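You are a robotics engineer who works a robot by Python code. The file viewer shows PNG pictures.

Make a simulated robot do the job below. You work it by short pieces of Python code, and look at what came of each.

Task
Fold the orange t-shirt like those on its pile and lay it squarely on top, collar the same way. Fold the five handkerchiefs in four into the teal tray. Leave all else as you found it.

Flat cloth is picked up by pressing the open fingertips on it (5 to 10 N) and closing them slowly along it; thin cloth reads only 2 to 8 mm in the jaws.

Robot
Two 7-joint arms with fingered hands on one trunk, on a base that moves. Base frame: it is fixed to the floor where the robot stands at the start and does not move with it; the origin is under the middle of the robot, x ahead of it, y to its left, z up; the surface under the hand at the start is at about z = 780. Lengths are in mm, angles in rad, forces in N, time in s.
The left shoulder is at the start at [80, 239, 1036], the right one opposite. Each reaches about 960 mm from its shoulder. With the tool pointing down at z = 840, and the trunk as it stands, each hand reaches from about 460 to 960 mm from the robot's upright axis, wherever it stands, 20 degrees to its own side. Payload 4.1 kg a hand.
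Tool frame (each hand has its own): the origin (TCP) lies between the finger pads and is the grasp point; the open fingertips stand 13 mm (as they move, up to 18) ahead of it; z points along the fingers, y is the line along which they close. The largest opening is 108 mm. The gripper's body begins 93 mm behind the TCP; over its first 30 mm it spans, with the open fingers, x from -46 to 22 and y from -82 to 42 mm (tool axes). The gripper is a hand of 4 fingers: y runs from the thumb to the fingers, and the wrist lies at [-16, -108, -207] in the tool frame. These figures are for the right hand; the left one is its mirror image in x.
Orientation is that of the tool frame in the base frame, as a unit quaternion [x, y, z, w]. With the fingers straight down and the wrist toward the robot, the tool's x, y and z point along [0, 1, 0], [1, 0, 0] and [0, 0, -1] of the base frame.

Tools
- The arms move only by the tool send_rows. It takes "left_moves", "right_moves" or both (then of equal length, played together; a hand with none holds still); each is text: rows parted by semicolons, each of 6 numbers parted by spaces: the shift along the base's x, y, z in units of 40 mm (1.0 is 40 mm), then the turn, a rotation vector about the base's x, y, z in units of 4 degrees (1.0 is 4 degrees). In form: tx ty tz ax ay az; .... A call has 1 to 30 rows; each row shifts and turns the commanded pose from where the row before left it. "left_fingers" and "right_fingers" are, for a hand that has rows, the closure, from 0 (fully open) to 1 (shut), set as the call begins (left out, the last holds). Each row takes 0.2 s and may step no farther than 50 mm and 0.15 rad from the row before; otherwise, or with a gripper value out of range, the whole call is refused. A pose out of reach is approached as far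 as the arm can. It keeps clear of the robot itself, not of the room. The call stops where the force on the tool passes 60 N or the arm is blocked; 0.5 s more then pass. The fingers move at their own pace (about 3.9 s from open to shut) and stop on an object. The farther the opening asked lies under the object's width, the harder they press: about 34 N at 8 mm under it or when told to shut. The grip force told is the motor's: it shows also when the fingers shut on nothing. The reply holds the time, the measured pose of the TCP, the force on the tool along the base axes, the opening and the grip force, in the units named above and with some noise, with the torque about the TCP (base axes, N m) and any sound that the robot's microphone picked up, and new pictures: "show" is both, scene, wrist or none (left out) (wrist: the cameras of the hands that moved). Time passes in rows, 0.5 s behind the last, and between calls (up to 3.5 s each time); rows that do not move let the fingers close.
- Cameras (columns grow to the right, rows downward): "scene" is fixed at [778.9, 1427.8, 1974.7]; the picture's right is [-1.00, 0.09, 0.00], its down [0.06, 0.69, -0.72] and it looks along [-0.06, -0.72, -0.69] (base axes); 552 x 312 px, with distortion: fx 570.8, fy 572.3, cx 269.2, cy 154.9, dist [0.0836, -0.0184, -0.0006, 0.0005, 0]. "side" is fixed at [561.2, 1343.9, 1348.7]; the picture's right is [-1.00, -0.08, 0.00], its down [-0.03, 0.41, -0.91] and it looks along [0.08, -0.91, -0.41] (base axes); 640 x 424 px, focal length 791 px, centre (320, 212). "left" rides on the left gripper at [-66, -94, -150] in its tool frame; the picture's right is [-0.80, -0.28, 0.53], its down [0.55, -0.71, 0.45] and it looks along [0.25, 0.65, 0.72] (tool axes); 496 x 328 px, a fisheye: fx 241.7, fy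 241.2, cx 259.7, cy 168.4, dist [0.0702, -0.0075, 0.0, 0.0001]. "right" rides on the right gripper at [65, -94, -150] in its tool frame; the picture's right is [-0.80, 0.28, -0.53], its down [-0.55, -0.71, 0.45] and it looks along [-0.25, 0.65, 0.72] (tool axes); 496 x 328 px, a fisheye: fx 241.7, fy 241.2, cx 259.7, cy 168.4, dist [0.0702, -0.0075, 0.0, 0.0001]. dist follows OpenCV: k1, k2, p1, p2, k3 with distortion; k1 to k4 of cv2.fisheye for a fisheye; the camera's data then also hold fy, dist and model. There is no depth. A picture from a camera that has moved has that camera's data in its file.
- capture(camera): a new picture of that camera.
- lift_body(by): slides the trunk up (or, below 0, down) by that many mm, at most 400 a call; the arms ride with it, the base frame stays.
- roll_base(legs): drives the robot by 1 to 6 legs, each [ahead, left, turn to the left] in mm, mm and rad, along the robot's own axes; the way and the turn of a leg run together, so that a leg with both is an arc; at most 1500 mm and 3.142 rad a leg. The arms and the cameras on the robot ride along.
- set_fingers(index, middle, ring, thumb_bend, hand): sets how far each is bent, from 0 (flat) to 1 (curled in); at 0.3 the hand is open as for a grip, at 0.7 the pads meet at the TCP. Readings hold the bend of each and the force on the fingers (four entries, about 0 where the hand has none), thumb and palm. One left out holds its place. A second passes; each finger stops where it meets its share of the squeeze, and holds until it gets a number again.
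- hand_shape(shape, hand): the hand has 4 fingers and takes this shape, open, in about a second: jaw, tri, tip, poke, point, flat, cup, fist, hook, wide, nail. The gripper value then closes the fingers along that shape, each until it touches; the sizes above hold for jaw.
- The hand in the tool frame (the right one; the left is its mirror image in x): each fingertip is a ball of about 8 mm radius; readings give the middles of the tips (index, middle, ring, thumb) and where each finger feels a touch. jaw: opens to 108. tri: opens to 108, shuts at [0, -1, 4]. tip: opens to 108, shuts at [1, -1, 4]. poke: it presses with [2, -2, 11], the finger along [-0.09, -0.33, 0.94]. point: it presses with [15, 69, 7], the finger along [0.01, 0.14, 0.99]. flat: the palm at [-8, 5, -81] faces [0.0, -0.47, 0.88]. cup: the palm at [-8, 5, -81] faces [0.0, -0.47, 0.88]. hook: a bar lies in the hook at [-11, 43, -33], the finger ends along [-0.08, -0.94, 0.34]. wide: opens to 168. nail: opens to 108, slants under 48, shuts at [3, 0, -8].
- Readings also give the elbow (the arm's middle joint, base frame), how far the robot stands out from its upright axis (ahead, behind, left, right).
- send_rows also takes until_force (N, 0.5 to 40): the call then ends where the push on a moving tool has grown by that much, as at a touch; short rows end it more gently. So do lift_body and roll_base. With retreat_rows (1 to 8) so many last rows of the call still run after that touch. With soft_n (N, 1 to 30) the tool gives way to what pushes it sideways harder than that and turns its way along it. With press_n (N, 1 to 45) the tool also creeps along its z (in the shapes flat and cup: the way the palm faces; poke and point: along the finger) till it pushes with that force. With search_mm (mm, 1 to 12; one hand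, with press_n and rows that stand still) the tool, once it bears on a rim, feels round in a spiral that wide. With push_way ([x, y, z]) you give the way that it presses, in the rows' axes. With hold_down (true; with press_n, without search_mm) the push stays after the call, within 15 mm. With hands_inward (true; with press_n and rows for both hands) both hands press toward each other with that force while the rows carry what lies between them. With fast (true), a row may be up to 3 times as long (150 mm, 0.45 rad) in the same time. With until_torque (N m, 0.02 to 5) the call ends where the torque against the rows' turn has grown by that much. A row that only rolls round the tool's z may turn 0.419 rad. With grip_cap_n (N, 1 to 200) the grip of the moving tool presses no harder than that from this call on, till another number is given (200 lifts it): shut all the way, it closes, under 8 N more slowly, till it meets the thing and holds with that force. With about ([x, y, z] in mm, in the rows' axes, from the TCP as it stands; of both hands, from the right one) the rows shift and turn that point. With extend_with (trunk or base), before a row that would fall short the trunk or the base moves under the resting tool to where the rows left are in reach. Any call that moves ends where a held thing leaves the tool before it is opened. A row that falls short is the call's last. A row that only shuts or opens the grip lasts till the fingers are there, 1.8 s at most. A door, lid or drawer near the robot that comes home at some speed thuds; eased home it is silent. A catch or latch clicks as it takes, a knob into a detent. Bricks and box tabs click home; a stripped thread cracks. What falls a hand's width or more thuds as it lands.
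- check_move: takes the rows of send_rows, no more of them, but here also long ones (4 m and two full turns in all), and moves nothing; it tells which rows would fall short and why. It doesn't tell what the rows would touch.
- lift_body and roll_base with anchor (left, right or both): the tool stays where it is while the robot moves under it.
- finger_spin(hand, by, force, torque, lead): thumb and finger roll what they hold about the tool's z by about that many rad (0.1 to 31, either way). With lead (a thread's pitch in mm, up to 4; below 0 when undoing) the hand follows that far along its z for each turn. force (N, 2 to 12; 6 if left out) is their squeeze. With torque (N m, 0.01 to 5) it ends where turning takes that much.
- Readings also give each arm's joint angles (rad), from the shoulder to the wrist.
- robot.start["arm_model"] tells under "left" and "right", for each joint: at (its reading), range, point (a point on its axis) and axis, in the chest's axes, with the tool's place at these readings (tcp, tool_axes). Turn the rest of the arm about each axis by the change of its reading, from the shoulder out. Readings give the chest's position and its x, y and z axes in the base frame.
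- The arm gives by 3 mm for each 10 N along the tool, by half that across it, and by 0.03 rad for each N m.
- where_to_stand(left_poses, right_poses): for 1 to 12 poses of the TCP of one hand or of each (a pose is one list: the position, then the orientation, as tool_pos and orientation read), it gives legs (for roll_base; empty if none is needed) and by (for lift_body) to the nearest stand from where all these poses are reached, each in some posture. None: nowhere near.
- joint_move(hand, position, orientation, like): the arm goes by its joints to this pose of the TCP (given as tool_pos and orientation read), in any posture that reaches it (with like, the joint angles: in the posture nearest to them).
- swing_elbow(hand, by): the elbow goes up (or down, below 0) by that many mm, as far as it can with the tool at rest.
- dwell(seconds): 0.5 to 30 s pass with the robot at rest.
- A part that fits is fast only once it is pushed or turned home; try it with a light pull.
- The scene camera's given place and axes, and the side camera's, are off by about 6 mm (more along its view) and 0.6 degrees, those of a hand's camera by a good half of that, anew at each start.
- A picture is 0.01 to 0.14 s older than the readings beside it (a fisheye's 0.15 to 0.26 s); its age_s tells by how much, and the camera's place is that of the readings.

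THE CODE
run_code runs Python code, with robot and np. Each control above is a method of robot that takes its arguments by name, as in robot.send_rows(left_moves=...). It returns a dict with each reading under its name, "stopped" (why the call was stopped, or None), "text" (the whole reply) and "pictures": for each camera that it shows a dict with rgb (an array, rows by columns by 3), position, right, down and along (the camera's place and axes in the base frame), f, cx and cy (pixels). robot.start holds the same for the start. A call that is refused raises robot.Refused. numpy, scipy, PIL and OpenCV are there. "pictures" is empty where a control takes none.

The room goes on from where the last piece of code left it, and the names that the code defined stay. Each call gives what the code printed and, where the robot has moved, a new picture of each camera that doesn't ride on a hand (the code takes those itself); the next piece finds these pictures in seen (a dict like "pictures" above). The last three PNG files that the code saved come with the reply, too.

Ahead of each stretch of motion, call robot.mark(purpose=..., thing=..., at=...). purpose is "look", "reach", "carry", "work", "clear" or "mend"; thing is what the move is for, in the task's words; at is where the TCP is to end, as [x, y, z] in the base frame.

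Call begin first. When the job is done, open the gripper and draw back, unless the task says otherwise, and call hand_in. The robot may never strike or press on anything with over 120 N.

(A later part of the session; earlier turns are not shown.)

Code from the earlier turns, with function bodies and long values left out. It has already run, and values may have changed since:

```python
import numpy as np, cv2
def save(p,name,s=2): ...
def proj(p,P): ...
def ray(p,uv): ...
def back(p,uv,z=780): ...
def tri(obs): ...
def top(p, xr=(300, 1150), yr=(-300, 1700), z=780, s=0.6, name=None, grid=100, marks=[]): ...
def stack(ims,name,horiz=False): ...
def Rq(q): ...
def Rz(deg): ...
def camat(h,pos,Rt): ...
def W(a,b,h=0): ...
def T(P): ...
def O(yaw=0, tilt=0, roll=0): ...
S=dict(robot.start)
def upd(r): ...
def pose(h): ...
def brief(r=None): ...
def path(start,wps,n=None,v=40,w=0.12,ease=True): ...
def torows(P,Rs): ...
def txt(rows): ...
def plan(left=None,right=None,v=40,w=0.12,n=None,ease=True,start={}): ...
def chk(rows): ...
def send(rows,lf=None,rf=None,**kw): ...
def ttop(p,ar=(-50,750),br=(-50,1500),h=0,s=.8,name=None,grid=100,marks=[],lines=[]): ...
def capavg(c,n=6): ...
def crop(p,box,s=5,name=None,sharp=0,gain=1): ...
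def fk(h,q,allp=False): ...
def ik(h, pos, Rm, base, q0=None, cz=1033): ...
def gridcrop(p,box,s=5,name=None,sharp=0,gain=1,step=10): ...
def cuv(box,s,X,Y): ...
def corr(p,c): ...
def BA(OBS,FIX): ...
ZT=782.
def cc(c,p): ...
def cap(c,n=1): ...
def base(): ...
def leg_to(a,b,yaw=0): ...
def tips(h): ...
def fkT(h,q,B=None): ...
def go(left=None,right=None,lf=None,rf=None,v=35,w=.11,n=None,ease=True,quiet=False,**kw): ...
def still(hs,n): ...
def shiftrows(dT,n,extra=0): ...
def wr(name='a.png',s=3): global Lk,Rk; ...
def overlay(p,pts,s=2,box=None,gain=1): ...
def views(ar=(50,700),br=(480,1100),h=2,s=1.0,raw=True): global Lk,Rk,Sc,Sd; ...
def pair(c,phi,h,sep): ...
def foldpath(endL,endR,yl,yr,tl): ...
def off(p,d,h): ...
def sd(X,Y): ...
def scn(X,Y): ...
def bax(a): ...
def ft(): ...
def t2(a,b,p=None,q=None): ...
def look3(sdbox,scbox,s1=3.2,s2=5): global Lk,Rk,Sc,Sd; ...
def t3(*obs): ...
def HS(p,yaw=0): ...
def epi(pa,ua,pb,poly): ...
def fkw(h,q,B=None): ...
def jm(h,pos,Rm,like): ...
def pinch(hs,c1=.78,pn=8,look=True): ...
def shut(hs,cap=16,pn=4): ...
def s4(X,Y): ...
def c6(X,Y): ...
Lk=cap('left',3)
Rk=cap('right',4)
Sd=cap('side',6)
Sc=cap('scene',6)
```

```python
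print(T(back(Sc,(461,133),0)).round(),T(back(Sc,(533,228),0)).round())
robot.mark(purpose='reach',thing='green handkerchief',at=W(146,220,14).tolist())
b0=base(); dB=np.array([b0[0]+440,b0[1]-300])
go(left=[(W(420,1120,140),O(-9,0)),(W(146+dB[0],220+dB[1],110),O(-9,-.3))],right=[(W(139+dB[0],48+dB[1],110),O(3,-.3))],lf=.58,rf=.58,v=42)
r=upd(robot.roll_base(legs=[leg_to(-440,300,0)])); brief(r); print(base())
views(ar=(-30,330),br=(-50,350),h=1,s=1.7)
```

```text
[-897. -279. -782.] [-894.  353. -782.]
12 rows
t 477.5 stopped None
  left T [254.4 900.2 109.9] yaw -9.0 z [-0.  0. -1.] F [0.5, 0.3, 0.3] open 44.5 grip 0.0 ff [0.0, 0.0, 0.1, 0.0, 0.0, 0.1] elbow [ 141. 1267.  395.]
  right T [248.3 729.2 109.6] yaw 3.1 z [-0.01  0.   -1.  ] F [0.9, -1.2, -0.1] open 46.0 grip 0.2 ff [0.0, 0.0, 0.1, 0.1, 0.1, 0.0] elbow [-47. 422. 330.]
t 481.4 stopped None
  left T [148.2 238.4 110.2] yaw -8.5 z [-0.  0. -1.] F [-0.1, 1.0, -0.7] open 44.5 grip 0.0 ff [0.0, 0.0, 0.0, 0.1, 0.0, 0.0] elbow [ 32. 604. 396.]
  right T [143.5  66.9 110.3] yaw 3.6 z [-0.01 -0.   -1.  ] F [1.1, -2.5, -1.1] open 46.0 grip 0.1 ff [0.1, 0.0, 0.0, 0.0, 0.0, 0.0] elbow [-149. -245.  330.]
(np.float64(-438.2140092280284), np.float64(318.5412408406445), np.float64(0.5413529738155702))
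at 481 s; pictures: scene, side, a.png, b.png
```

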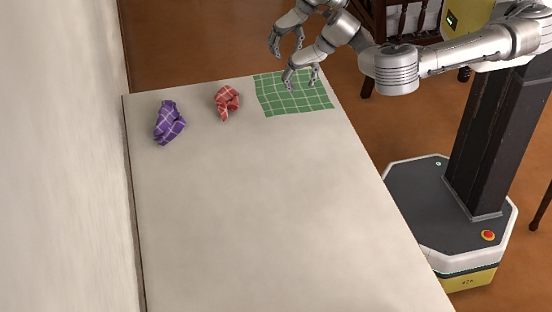

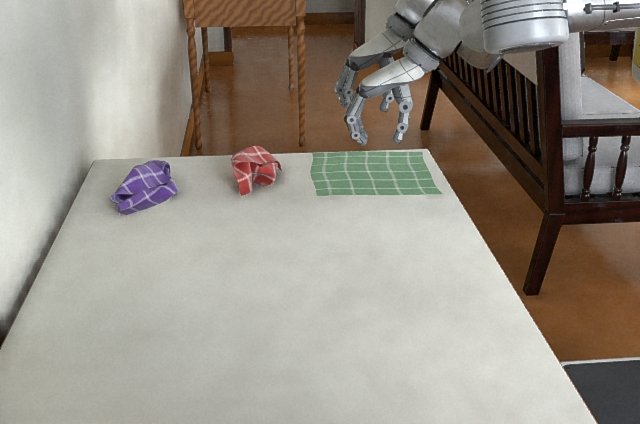

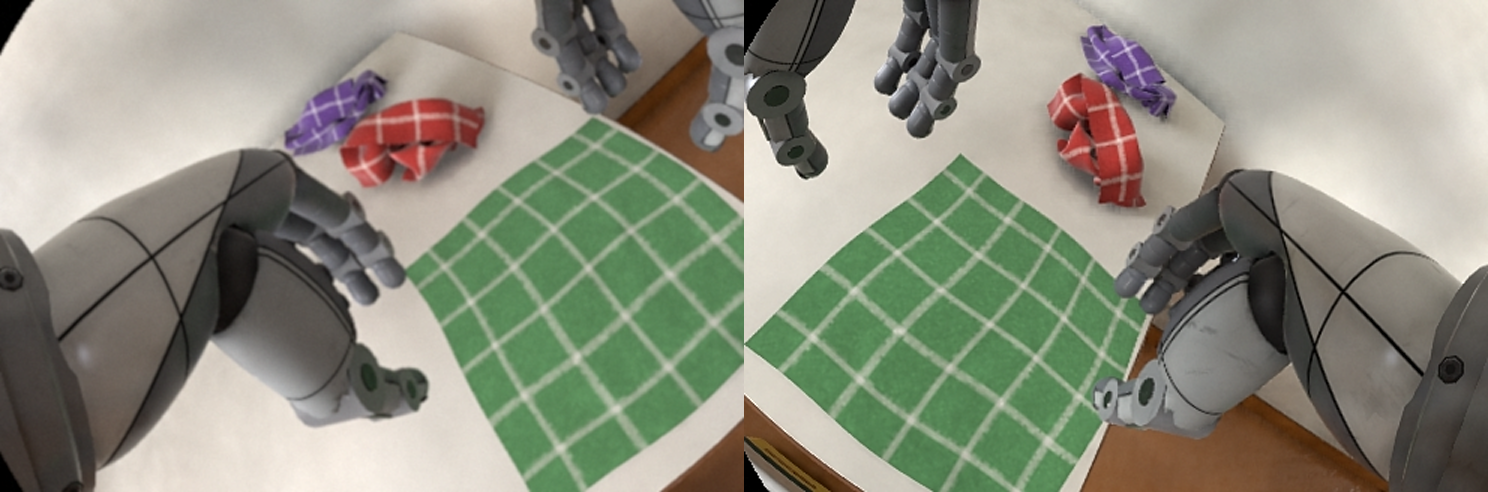

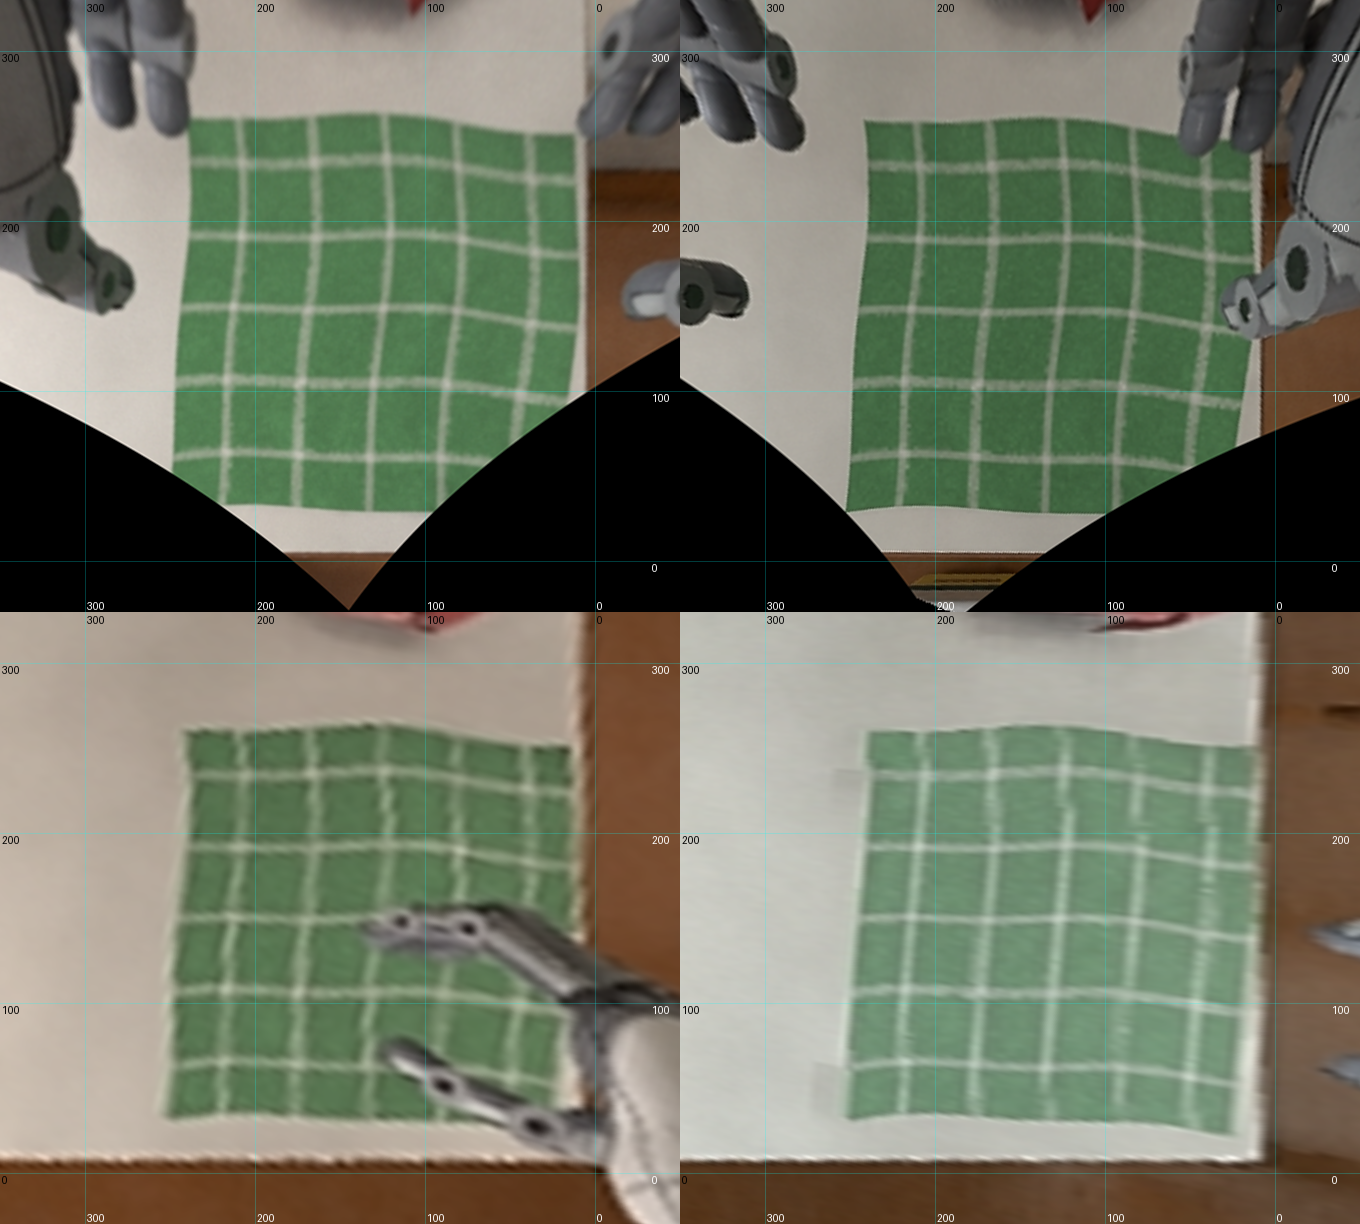

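```python
go(left=[(W(145,214,50),O(-8,-.3)),(W(145,213,14),O(-8,-.3))],right=[(W(137,47,50),O(2,-.3)),(W(137,45,14),O(2,-.3))],lf=.6,rf=.6,v=25)
hs=['left','right']
r=send(still(hs,3),press_n=8); brief(r); ft()
r=send(still(hs,8),lf=1,rf=1,press_n=7,grip_cap_n=6); brief(r); ft()
wr('a.png')
Sd=cap('side',5);Sc=cap('scene',5)
stack([gridcrop(Sd,(300,130,450,210),5,sharp=.6),gridcrop(Sc,(240,55,345,125),6,sharp=.6)],'c.png',True)
```

```text
5 rows
t 483.5 stopped None
  left T [145.9 212.2  13.8] yaw -7.9 z [-0.01  0.   -1.  ] F [-0.2, 0.9, 0.0] open 43.2 grip 0.0 ff [0.0, 0.1, 0.2, 0.0, 0.0, 0.0] elbow [ 28. 570. 325.]
  right T [136.7  44.3  13.7] yaw 1.8 z [-0.  0. -1.] F [0.3, 0.0, -0.4] open 44.0 grip 0.0 ff [0.1, 0.0, 0.0, 0.0, 0.0, 0.0] elbow [-175. -244.  274.]
t 484.6 stopped None
  left T [145.7 212.4  11.5] yaw -8.0 z [ 0. -0. -1.] F [0.9, 1.3, 8.0] open 42.5 grip 0.0 ff [0.1, 0.0, 0.0, 0.0, 0.6, 0.0] elbow [ 27. 571. 321.]
  right T [137.2  44.3  10. ] yaw 2.0 z [ 0. -0. -1.] F [1.9, -1.4, 12.6] open 45.0 grip 0.0 ff [0.1, 0.0, 0.0, 0.1, 1.4, 0.0] elbow [-175. -243.  271.]
['left_fingertips: [[-8.8, 29.0, 4.5], [10.4, 29.4, 3.7], [28.6, 30.1, -0.2], [1.9, -28.6, 3.1]]', 'left_touch: [-, -, -, [-1.2, -33.0, 12.8]]', 'right_fingertips: [[8.6, 29.4, 2.9], [-10.2, 29.1, 4.0], [-27.8, 30.0, 1.5], [-1.3, -30.3, 3.0]]', 'right_touch: [-, -, -, [1.0, -34.4, 13.5]]']
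t 488.9 stopped None
  left T [145.1 211.5  12.5] yaw -8.0 z [-0. -0. -1.] F [1.0, -0.5, 6.1] open 0.0 grip 5.6 ff [0.0, 0.1, 0.0, 0.0, 0.3, 0.0] elbow [ 28. 570. 322.]
  right T [137.5  44.8  10.8] yaw 2.0 z [-0.  0. -1.] F [-0.6, 1.2, 6.9] open 0.0 grip 5.7 ff [0.0, 0.0, 0.1, 0.1, 1.2, 0.1] elbow [-174. -243.  271.]
['left_fingertips: [[-9.8, 3.4, 4.4], [10.8, 3.2, 5.8], [28.1, 0.5, 0.7], [-0.3, -11.1, 3.9]]', 'left_touch: [-, -, -, [-4.4, -14.6, 14.3]]', 'right_fingertips: [[9.6, 1.8, 3.6], [-8.9, 0.1, 4.1], [-27.2, 0.5, -0.8], [0.2, -13.6, 3.8]]', 'right_touch: [-, -, -, [3.4, -16.7, 14.7]]']
at 489 s; pictures: scene, side, a.png, c.png
```

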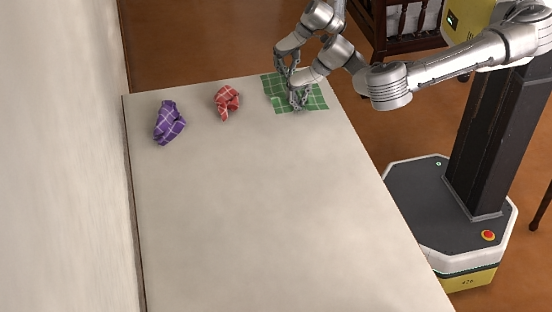

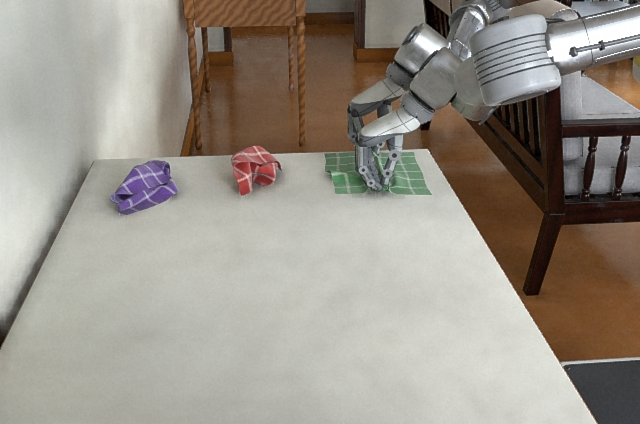

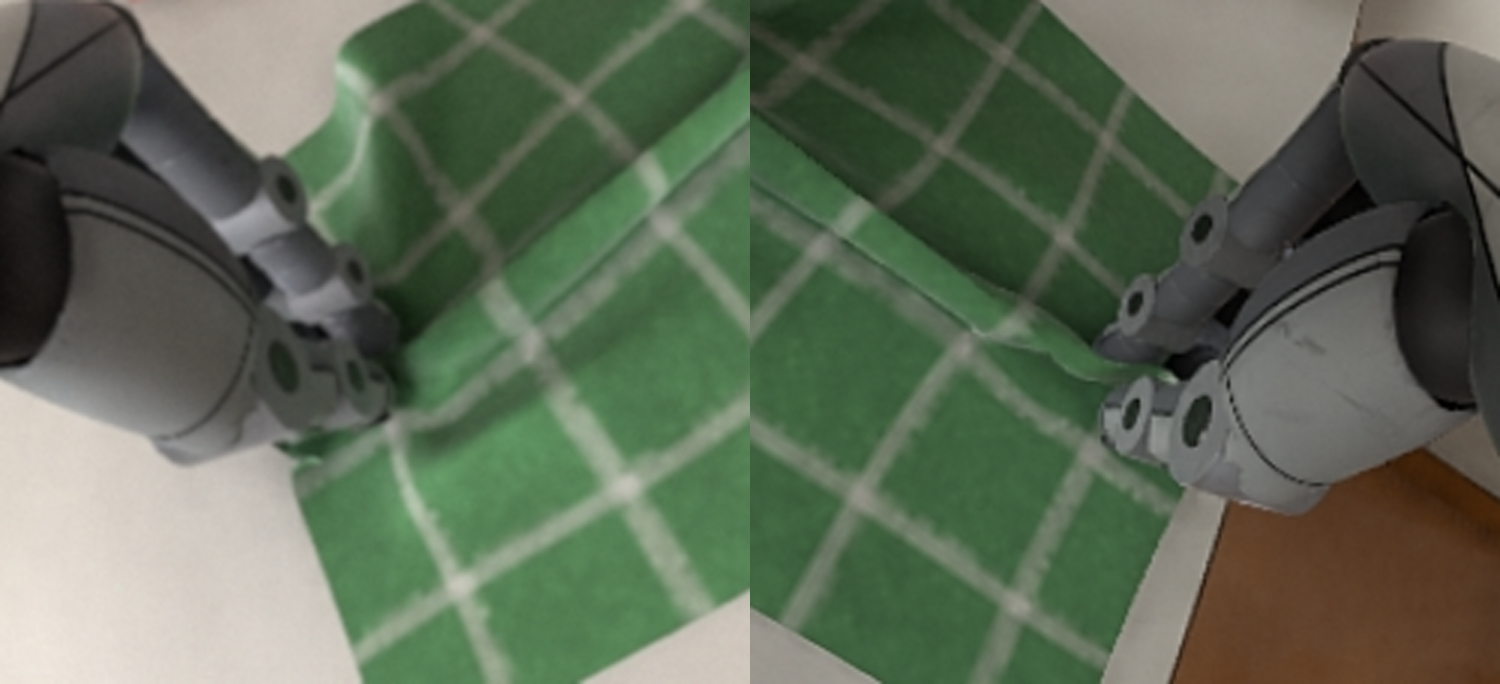

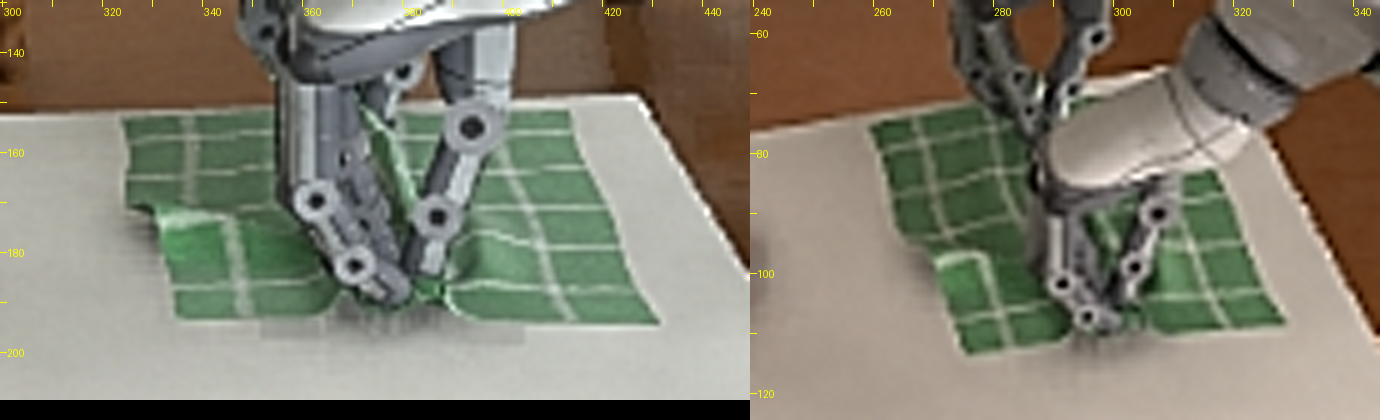

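```python
robot.mark(purpose='work',thing='green handkerchief',at=W(145,213,120).tolist())
rows={h:np.r_[np.zeros((2,6)),shiftrows((0,0,44),5)] for h in hs}
r=send(rows,lf=1,rf=1,grip_cap_n=16); brief(r); ft()
wr('a.png')
Sd=cap('side',5);Sc=cap('scene',5)
stack([gridcrop(Sd,(300,120,450,210),5,sharp=.6),gridcrop(Sc,(240,50,345,125),6,sharp=.6)],'c.png',True)
```

```text
t 490.8 stopped None
  left T [144.7 211.   52.2] yaw -8.0 z [-0.01 -0.   -1.  ] F [1.7, -2.6, -2.9] open 0.0 grip 15.7 ff [0.0, 0.1, 0.0, 0.1, 0.1, 0.0] elbow [ 31. 575. 350.]
  right T [136.3  45.2  50.2] yaw 2.0 z [-0.  0. -1.] F [2.5, 1.9, -0.5] open 0.0 grip 16.3 ff [0.1, 0.0, 0.0, 0.1, 0.1, 0.1] elbow [-172. -249.  294.]
['left_fingertips: [[-5.0, 5.2, 5.1], [10.7, 1.1, 5.2], [28.1, 0.5, 0.7], [-1.1, -9.2, 4.5]]', 'right_fingertips: [[9.6, 1.8, 3.6], [-8.9, 0.1, 4.1], [-27.2, 0.5, -0.8], [0.2, -12.0, 4.2]]']
at 491 s; pictures: scene, side, a.png, c.png
```

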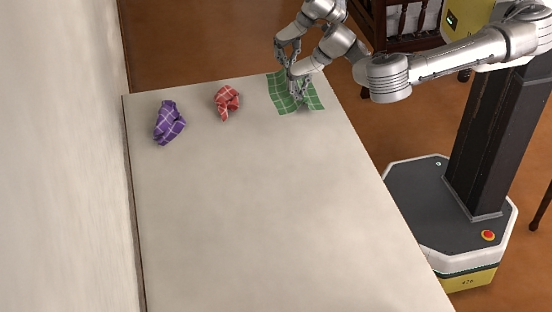

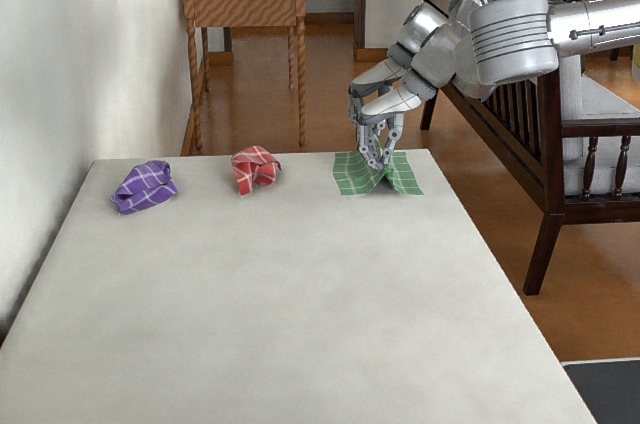

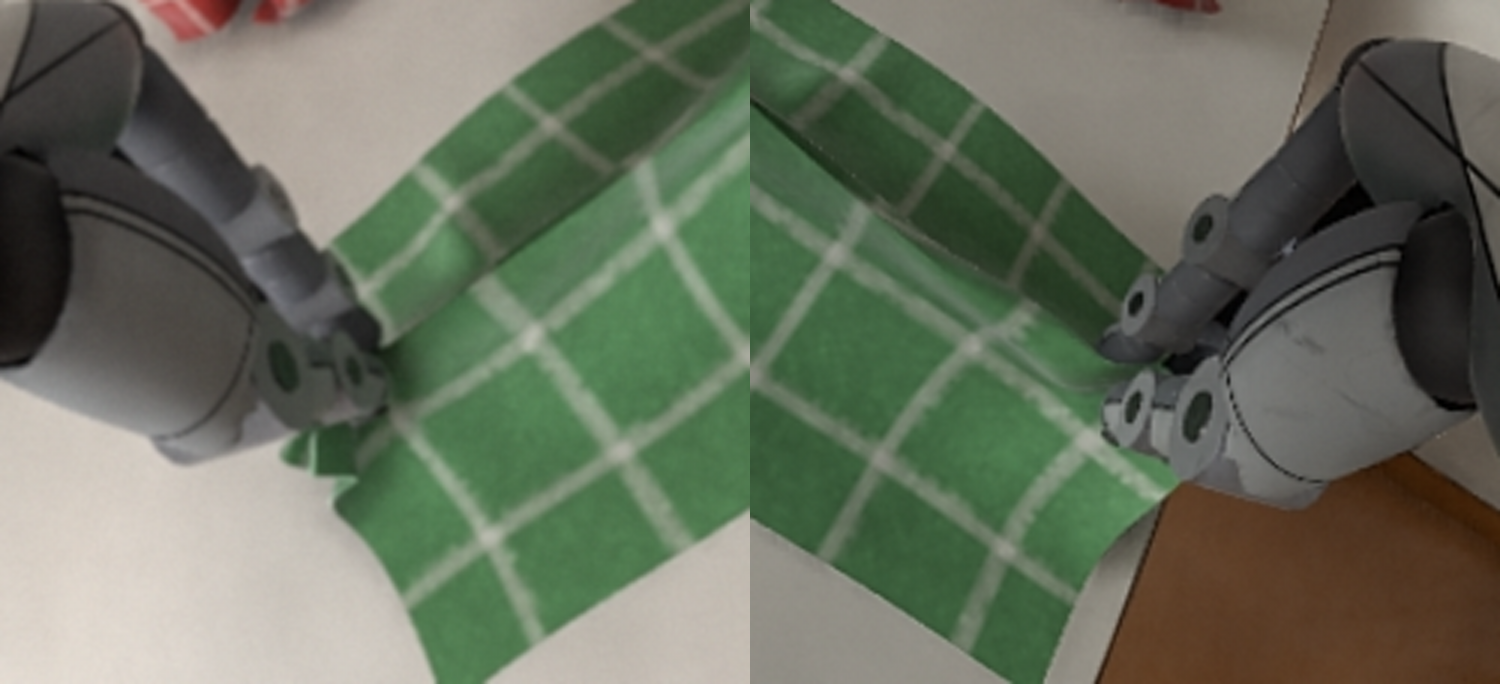

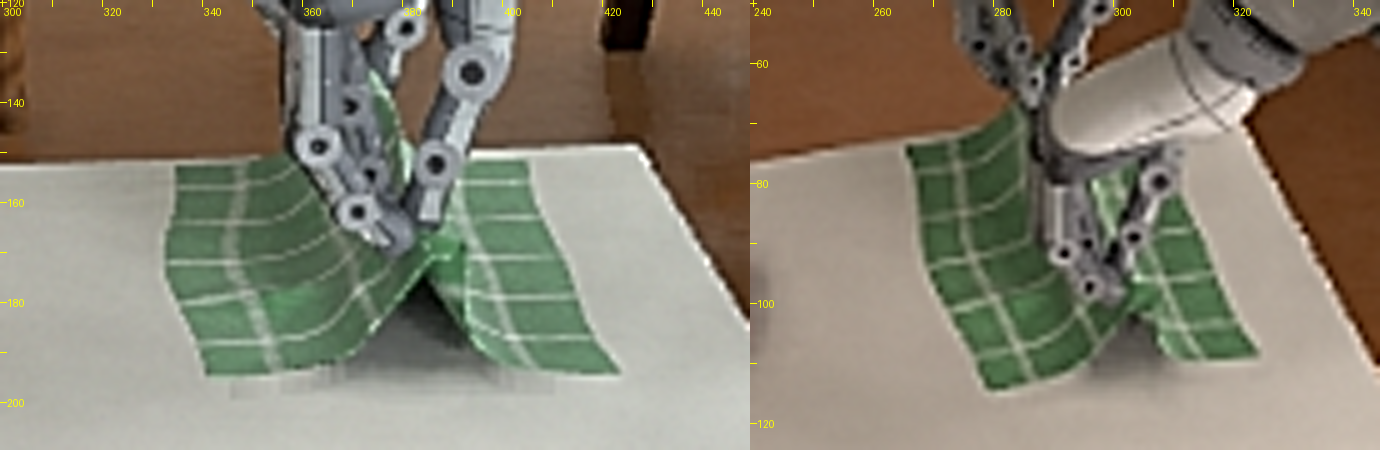

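```python
go(left=[(W(145,213,110),O(-8,-.3)),(W(147,270,132),O(-7,-.3)),(W(150,430,128),O(-5,-.3)),(W(152,461,120),O(-5,-.3))],
   right=[(W(137,47,110),O(2,-.3)),(W(141,104,132),O(3,-.3)),(W(150,264,128),O(5,-.3)),(W(152,295,120),O(5,-.3))],v=26)
look3((300,120,460,300),(240,80,350,200),s1=4,s2=6)
```

```text
14 rows
t 494.1 stopped None
  left T [153.  462.9 120.6] yaw -4.9 z [-0.  0. -1.] F [1.2, -1.9, 0.5] open 0.0 grip 16.0 ff [0.0, 0.0, 0.0, 0.0, 0.0, 0.0] elbow [-60. 802. 415.]
  right T [152.4 296.4 120.4] yaw 4.8 z [-0.01  0.   -1.  ] F [0.8, 3.3, -1.9] open 0.0 grip 15.9 ff [0.0, 0.0, 0.1, 0.0, 0.0, 0.0] elbow [-10. -62. 275.]
at 494 s; pictures: scene, side, a.png, c.png
```

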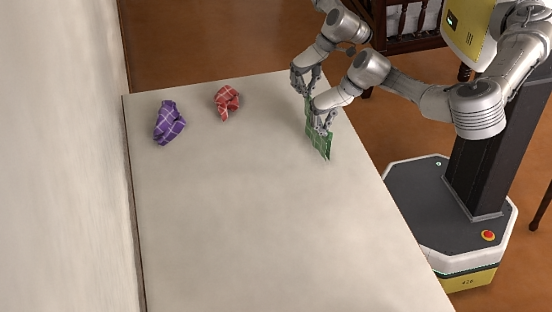

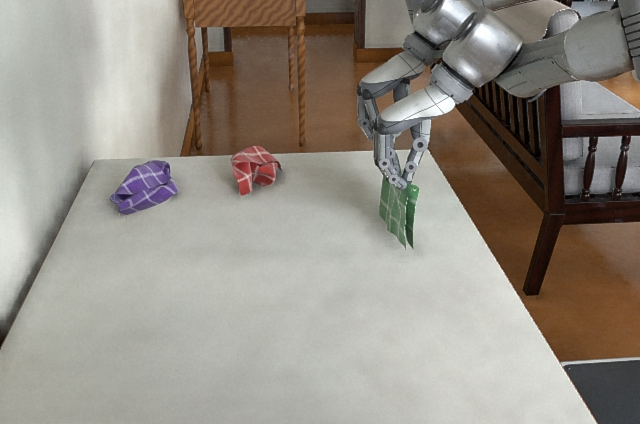

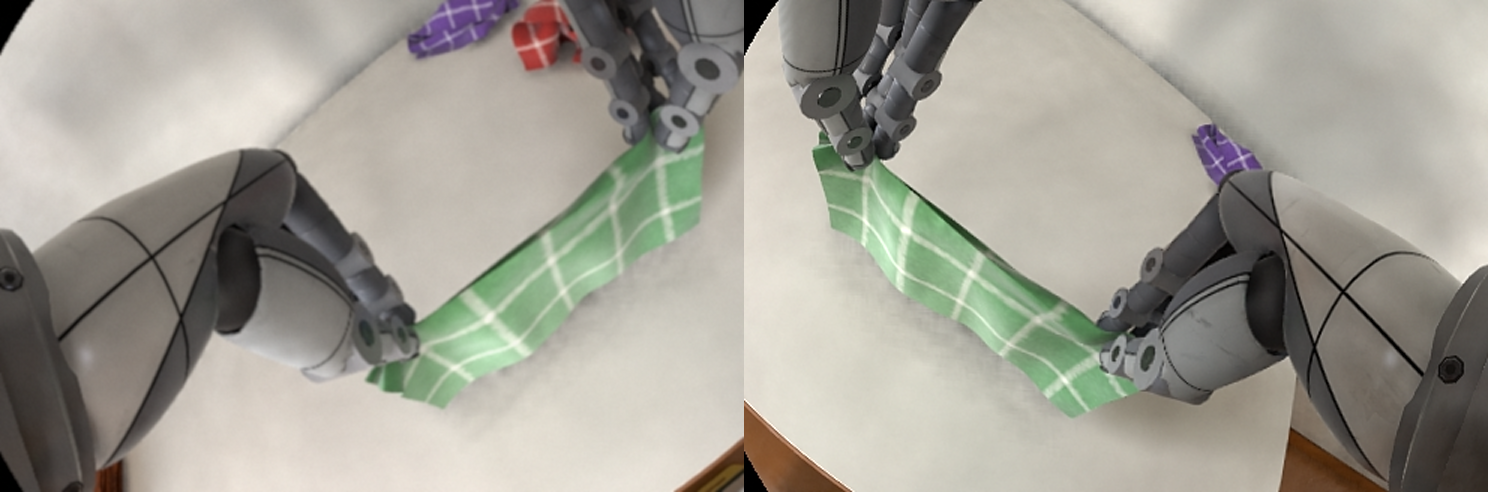

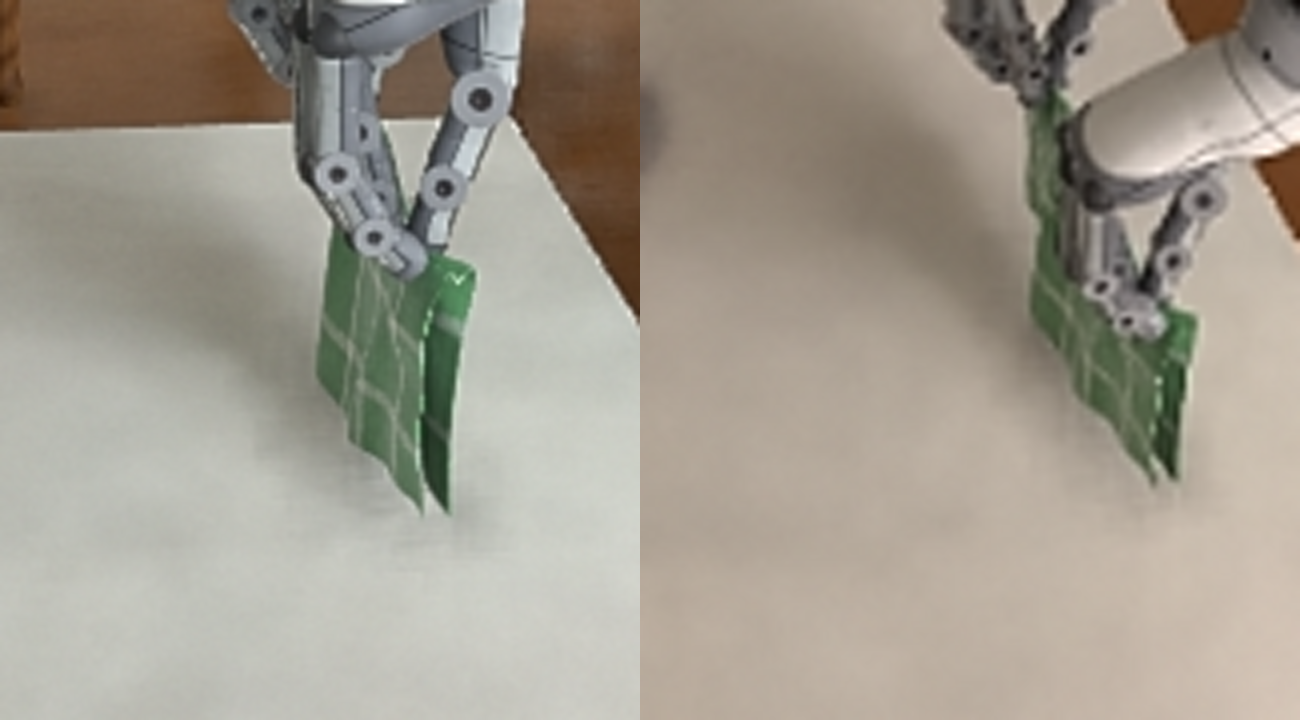

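```python
print(t3((Sd,(405.5,249)),(Sc,(326.2,161.3))),t3((Sd,(412.3,249)),(Sc,(329.5,160.5))))
path_=[(175,100,0),(205,84,0),(238,68,-2),(272,46,-5),(305,20,-8)]
go(left=[(W(a,462,h),O(-5,t)) for a,h,t in path_],right=[(W(a,296,h),O(5,t)) for a,h,t in path_],v=18)
views(ar=(100,500),br=(150,600),h=2,s=1.5)
```

```text
([143.9, 494.9, 16.4], [0.7, 0.7]) ([132.9, 492.5, 14.7], [0.7, 0.7])
12 rows
t 498.7 stopped None
  left T [304.9 461.4  20.1] yaw -4.8 z [-0.14  0.01 -0.99] F [0.0, -1.9, 0.6] open 0.0 grip 16.4 ff [0.1, 0.0, 0.1, 0.0, 0.0, 0.0] elbow [ -1. 711. 368.]
  right T [304.3 295.9  20.2] yaw 5.5 z [-0.13 -0.02 -0.99] F [0.6, 2.8, -1.2] open 0.0 grip 16.1 ff [0.1, 0.1, 0.0, 0.1, 0.0, 0.1] elbow [  8.   6. 266.]
at 499 s; pictures: scene, side, a.png, b.png
```

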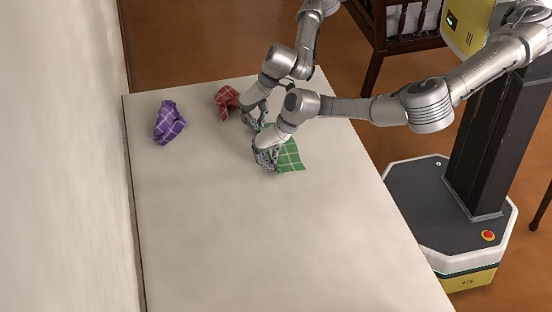

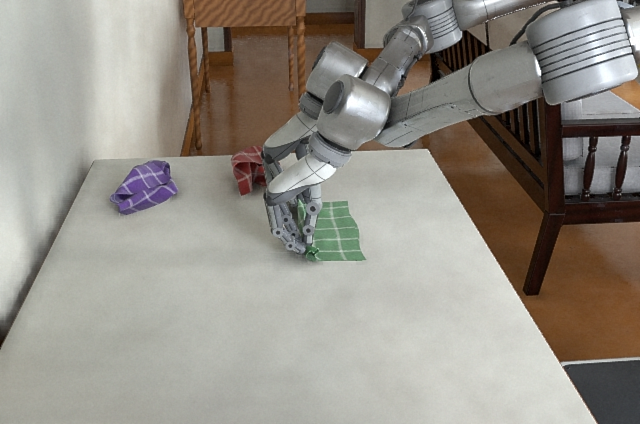

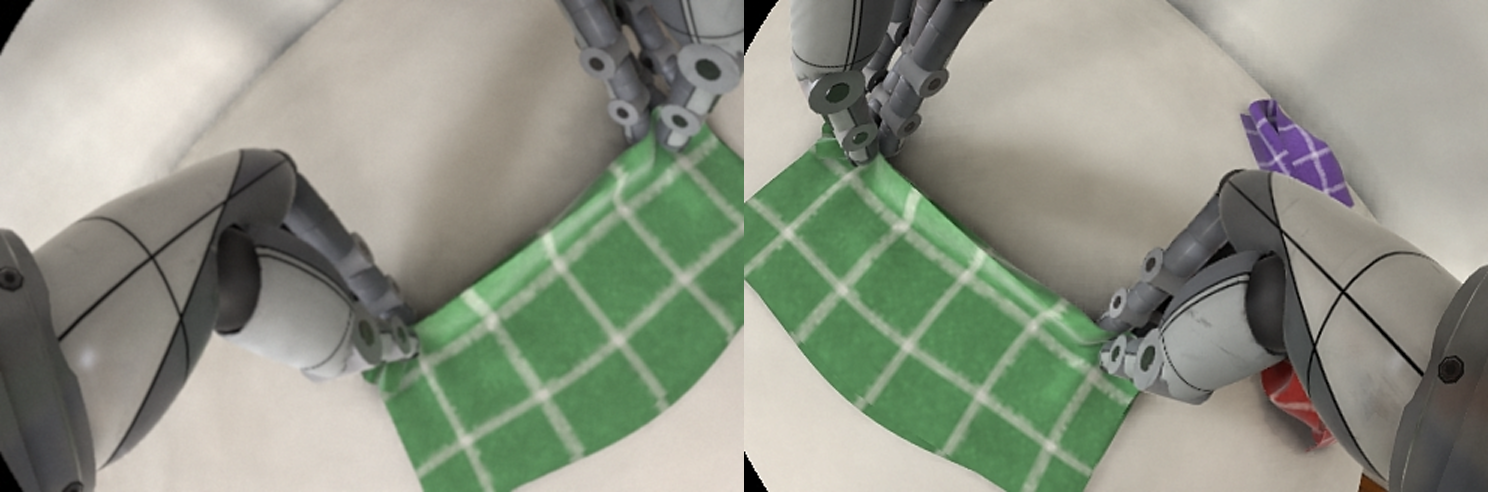

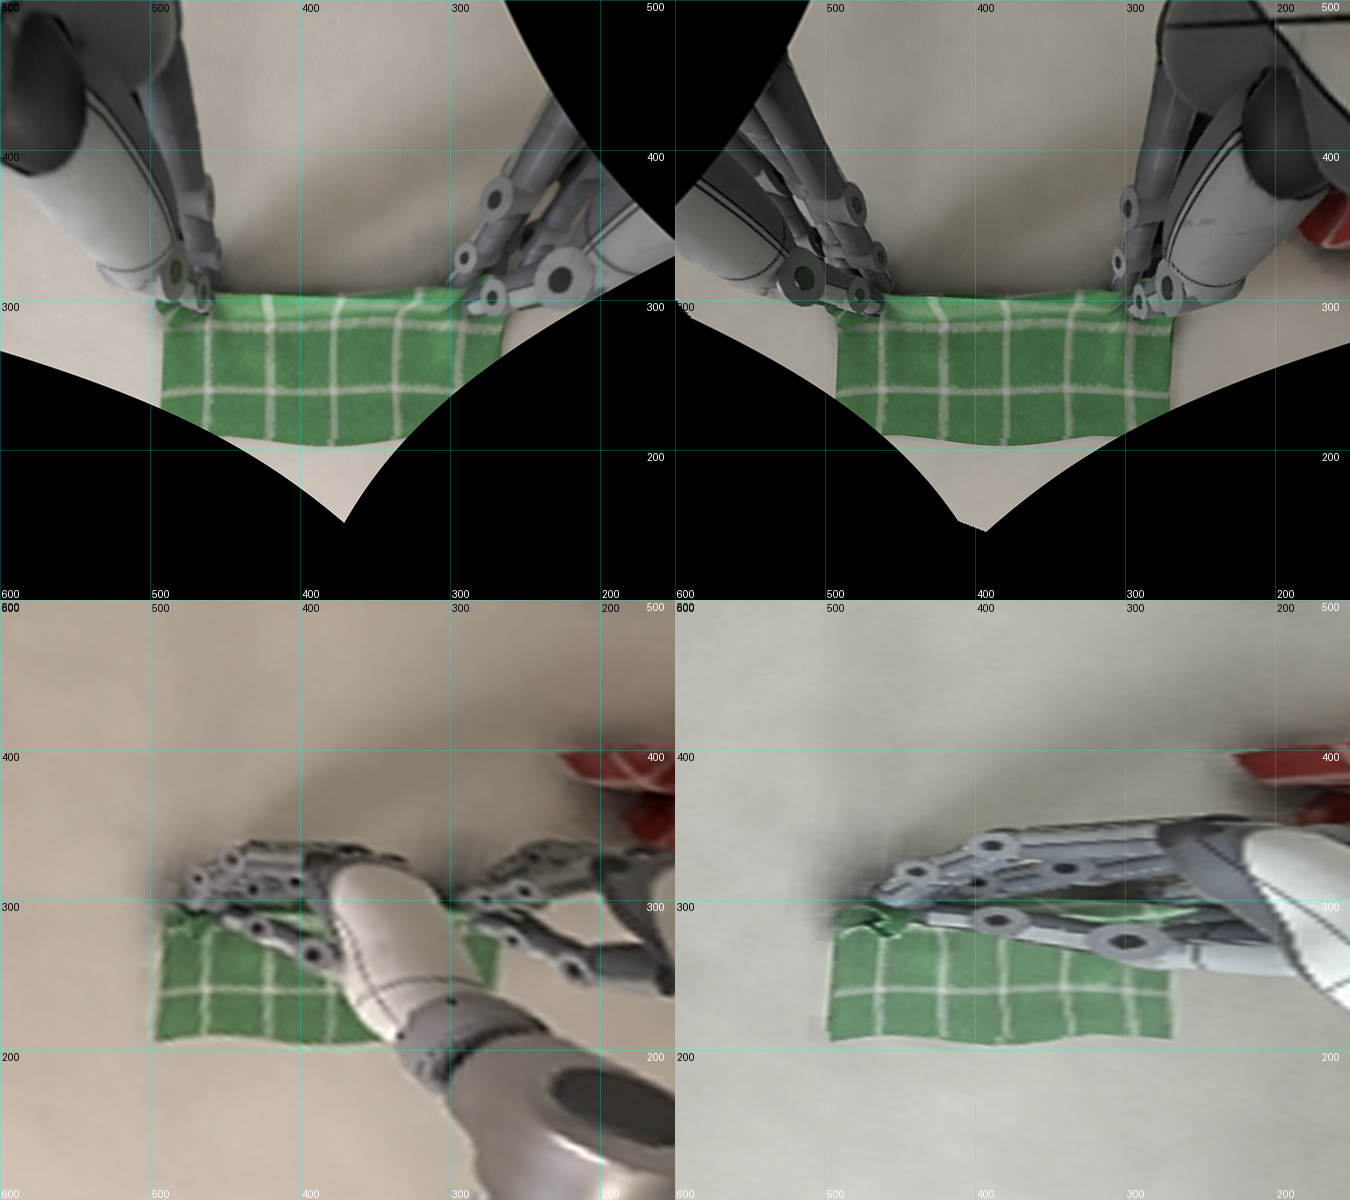

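```python
robot.mark(purpose='clear',thing='green handkerchief',at=W(345,455,70).tolist())
go(left=[(W(348,462,18),O(-5,-8))],right=[(W(348,296,18),O(5,-8))],lf=.6,rf=.6,n=9,ease=False)
go(left=[(W(345,460,75),O(-20,-4))],right=[(W(345,288,75),O(5,-4))],n=4)
views(ar=(100,500),br=(150,600),h=2,s=1.5)
stack([gridcrop(Sd,(275,190,380,275),7,sharp=.6),gridcrop(Sc,(240,115,315,185),8,sharp=.6)],'c.png',True)
```

```text
9 rows
t 501.8 stopped None
  left T [348.2 462.3  17.6] yaw -5.2 z [-0.14  0.01 -0.99] F [-0.1, 2.4, 0.9] open 42.2 grip 0.0 ff [0.1, 0.0, 0.1, 0.1, 0.1, 0.0] elbow [ 10. 681. 359.]
  right T [349.2 293.8  17.7] yaw 5.0 z [-0.14 -0.02 -0.99] F [1.3, 1.8, -0.4] open 44.5 grip 0.2 ff [0.0, 0.0, 0.1, 0.0, 0.1, 0.0] elbow [ 16.  40. 273.]
4 rows
t 503.1 stopped None
  left T [344.7 460.8  75. ] yaw -19.9 z [-0.06  0.03 -1.  ] F [0.3, 1.0, -1.1] open 42.2 grip 0.0 ff [0.0, 0.0, 0.0, 0.1, 0.0, 0.1] elbow [ -0. 712. 394.]
  right T [344.7 287.9  75.2] yaw 4.9 z [-0.08 -0.   -1.  ] F [2.6, -0.7, -0.7] open 44.5 grip 0.1 ff [0.1, 0.0, 0.0, 0.0, 0.0, 0.1] elbow [ 19.   9. 297.]
at 503 s; pictures: scene, side, a.png, b.png, c.png
```

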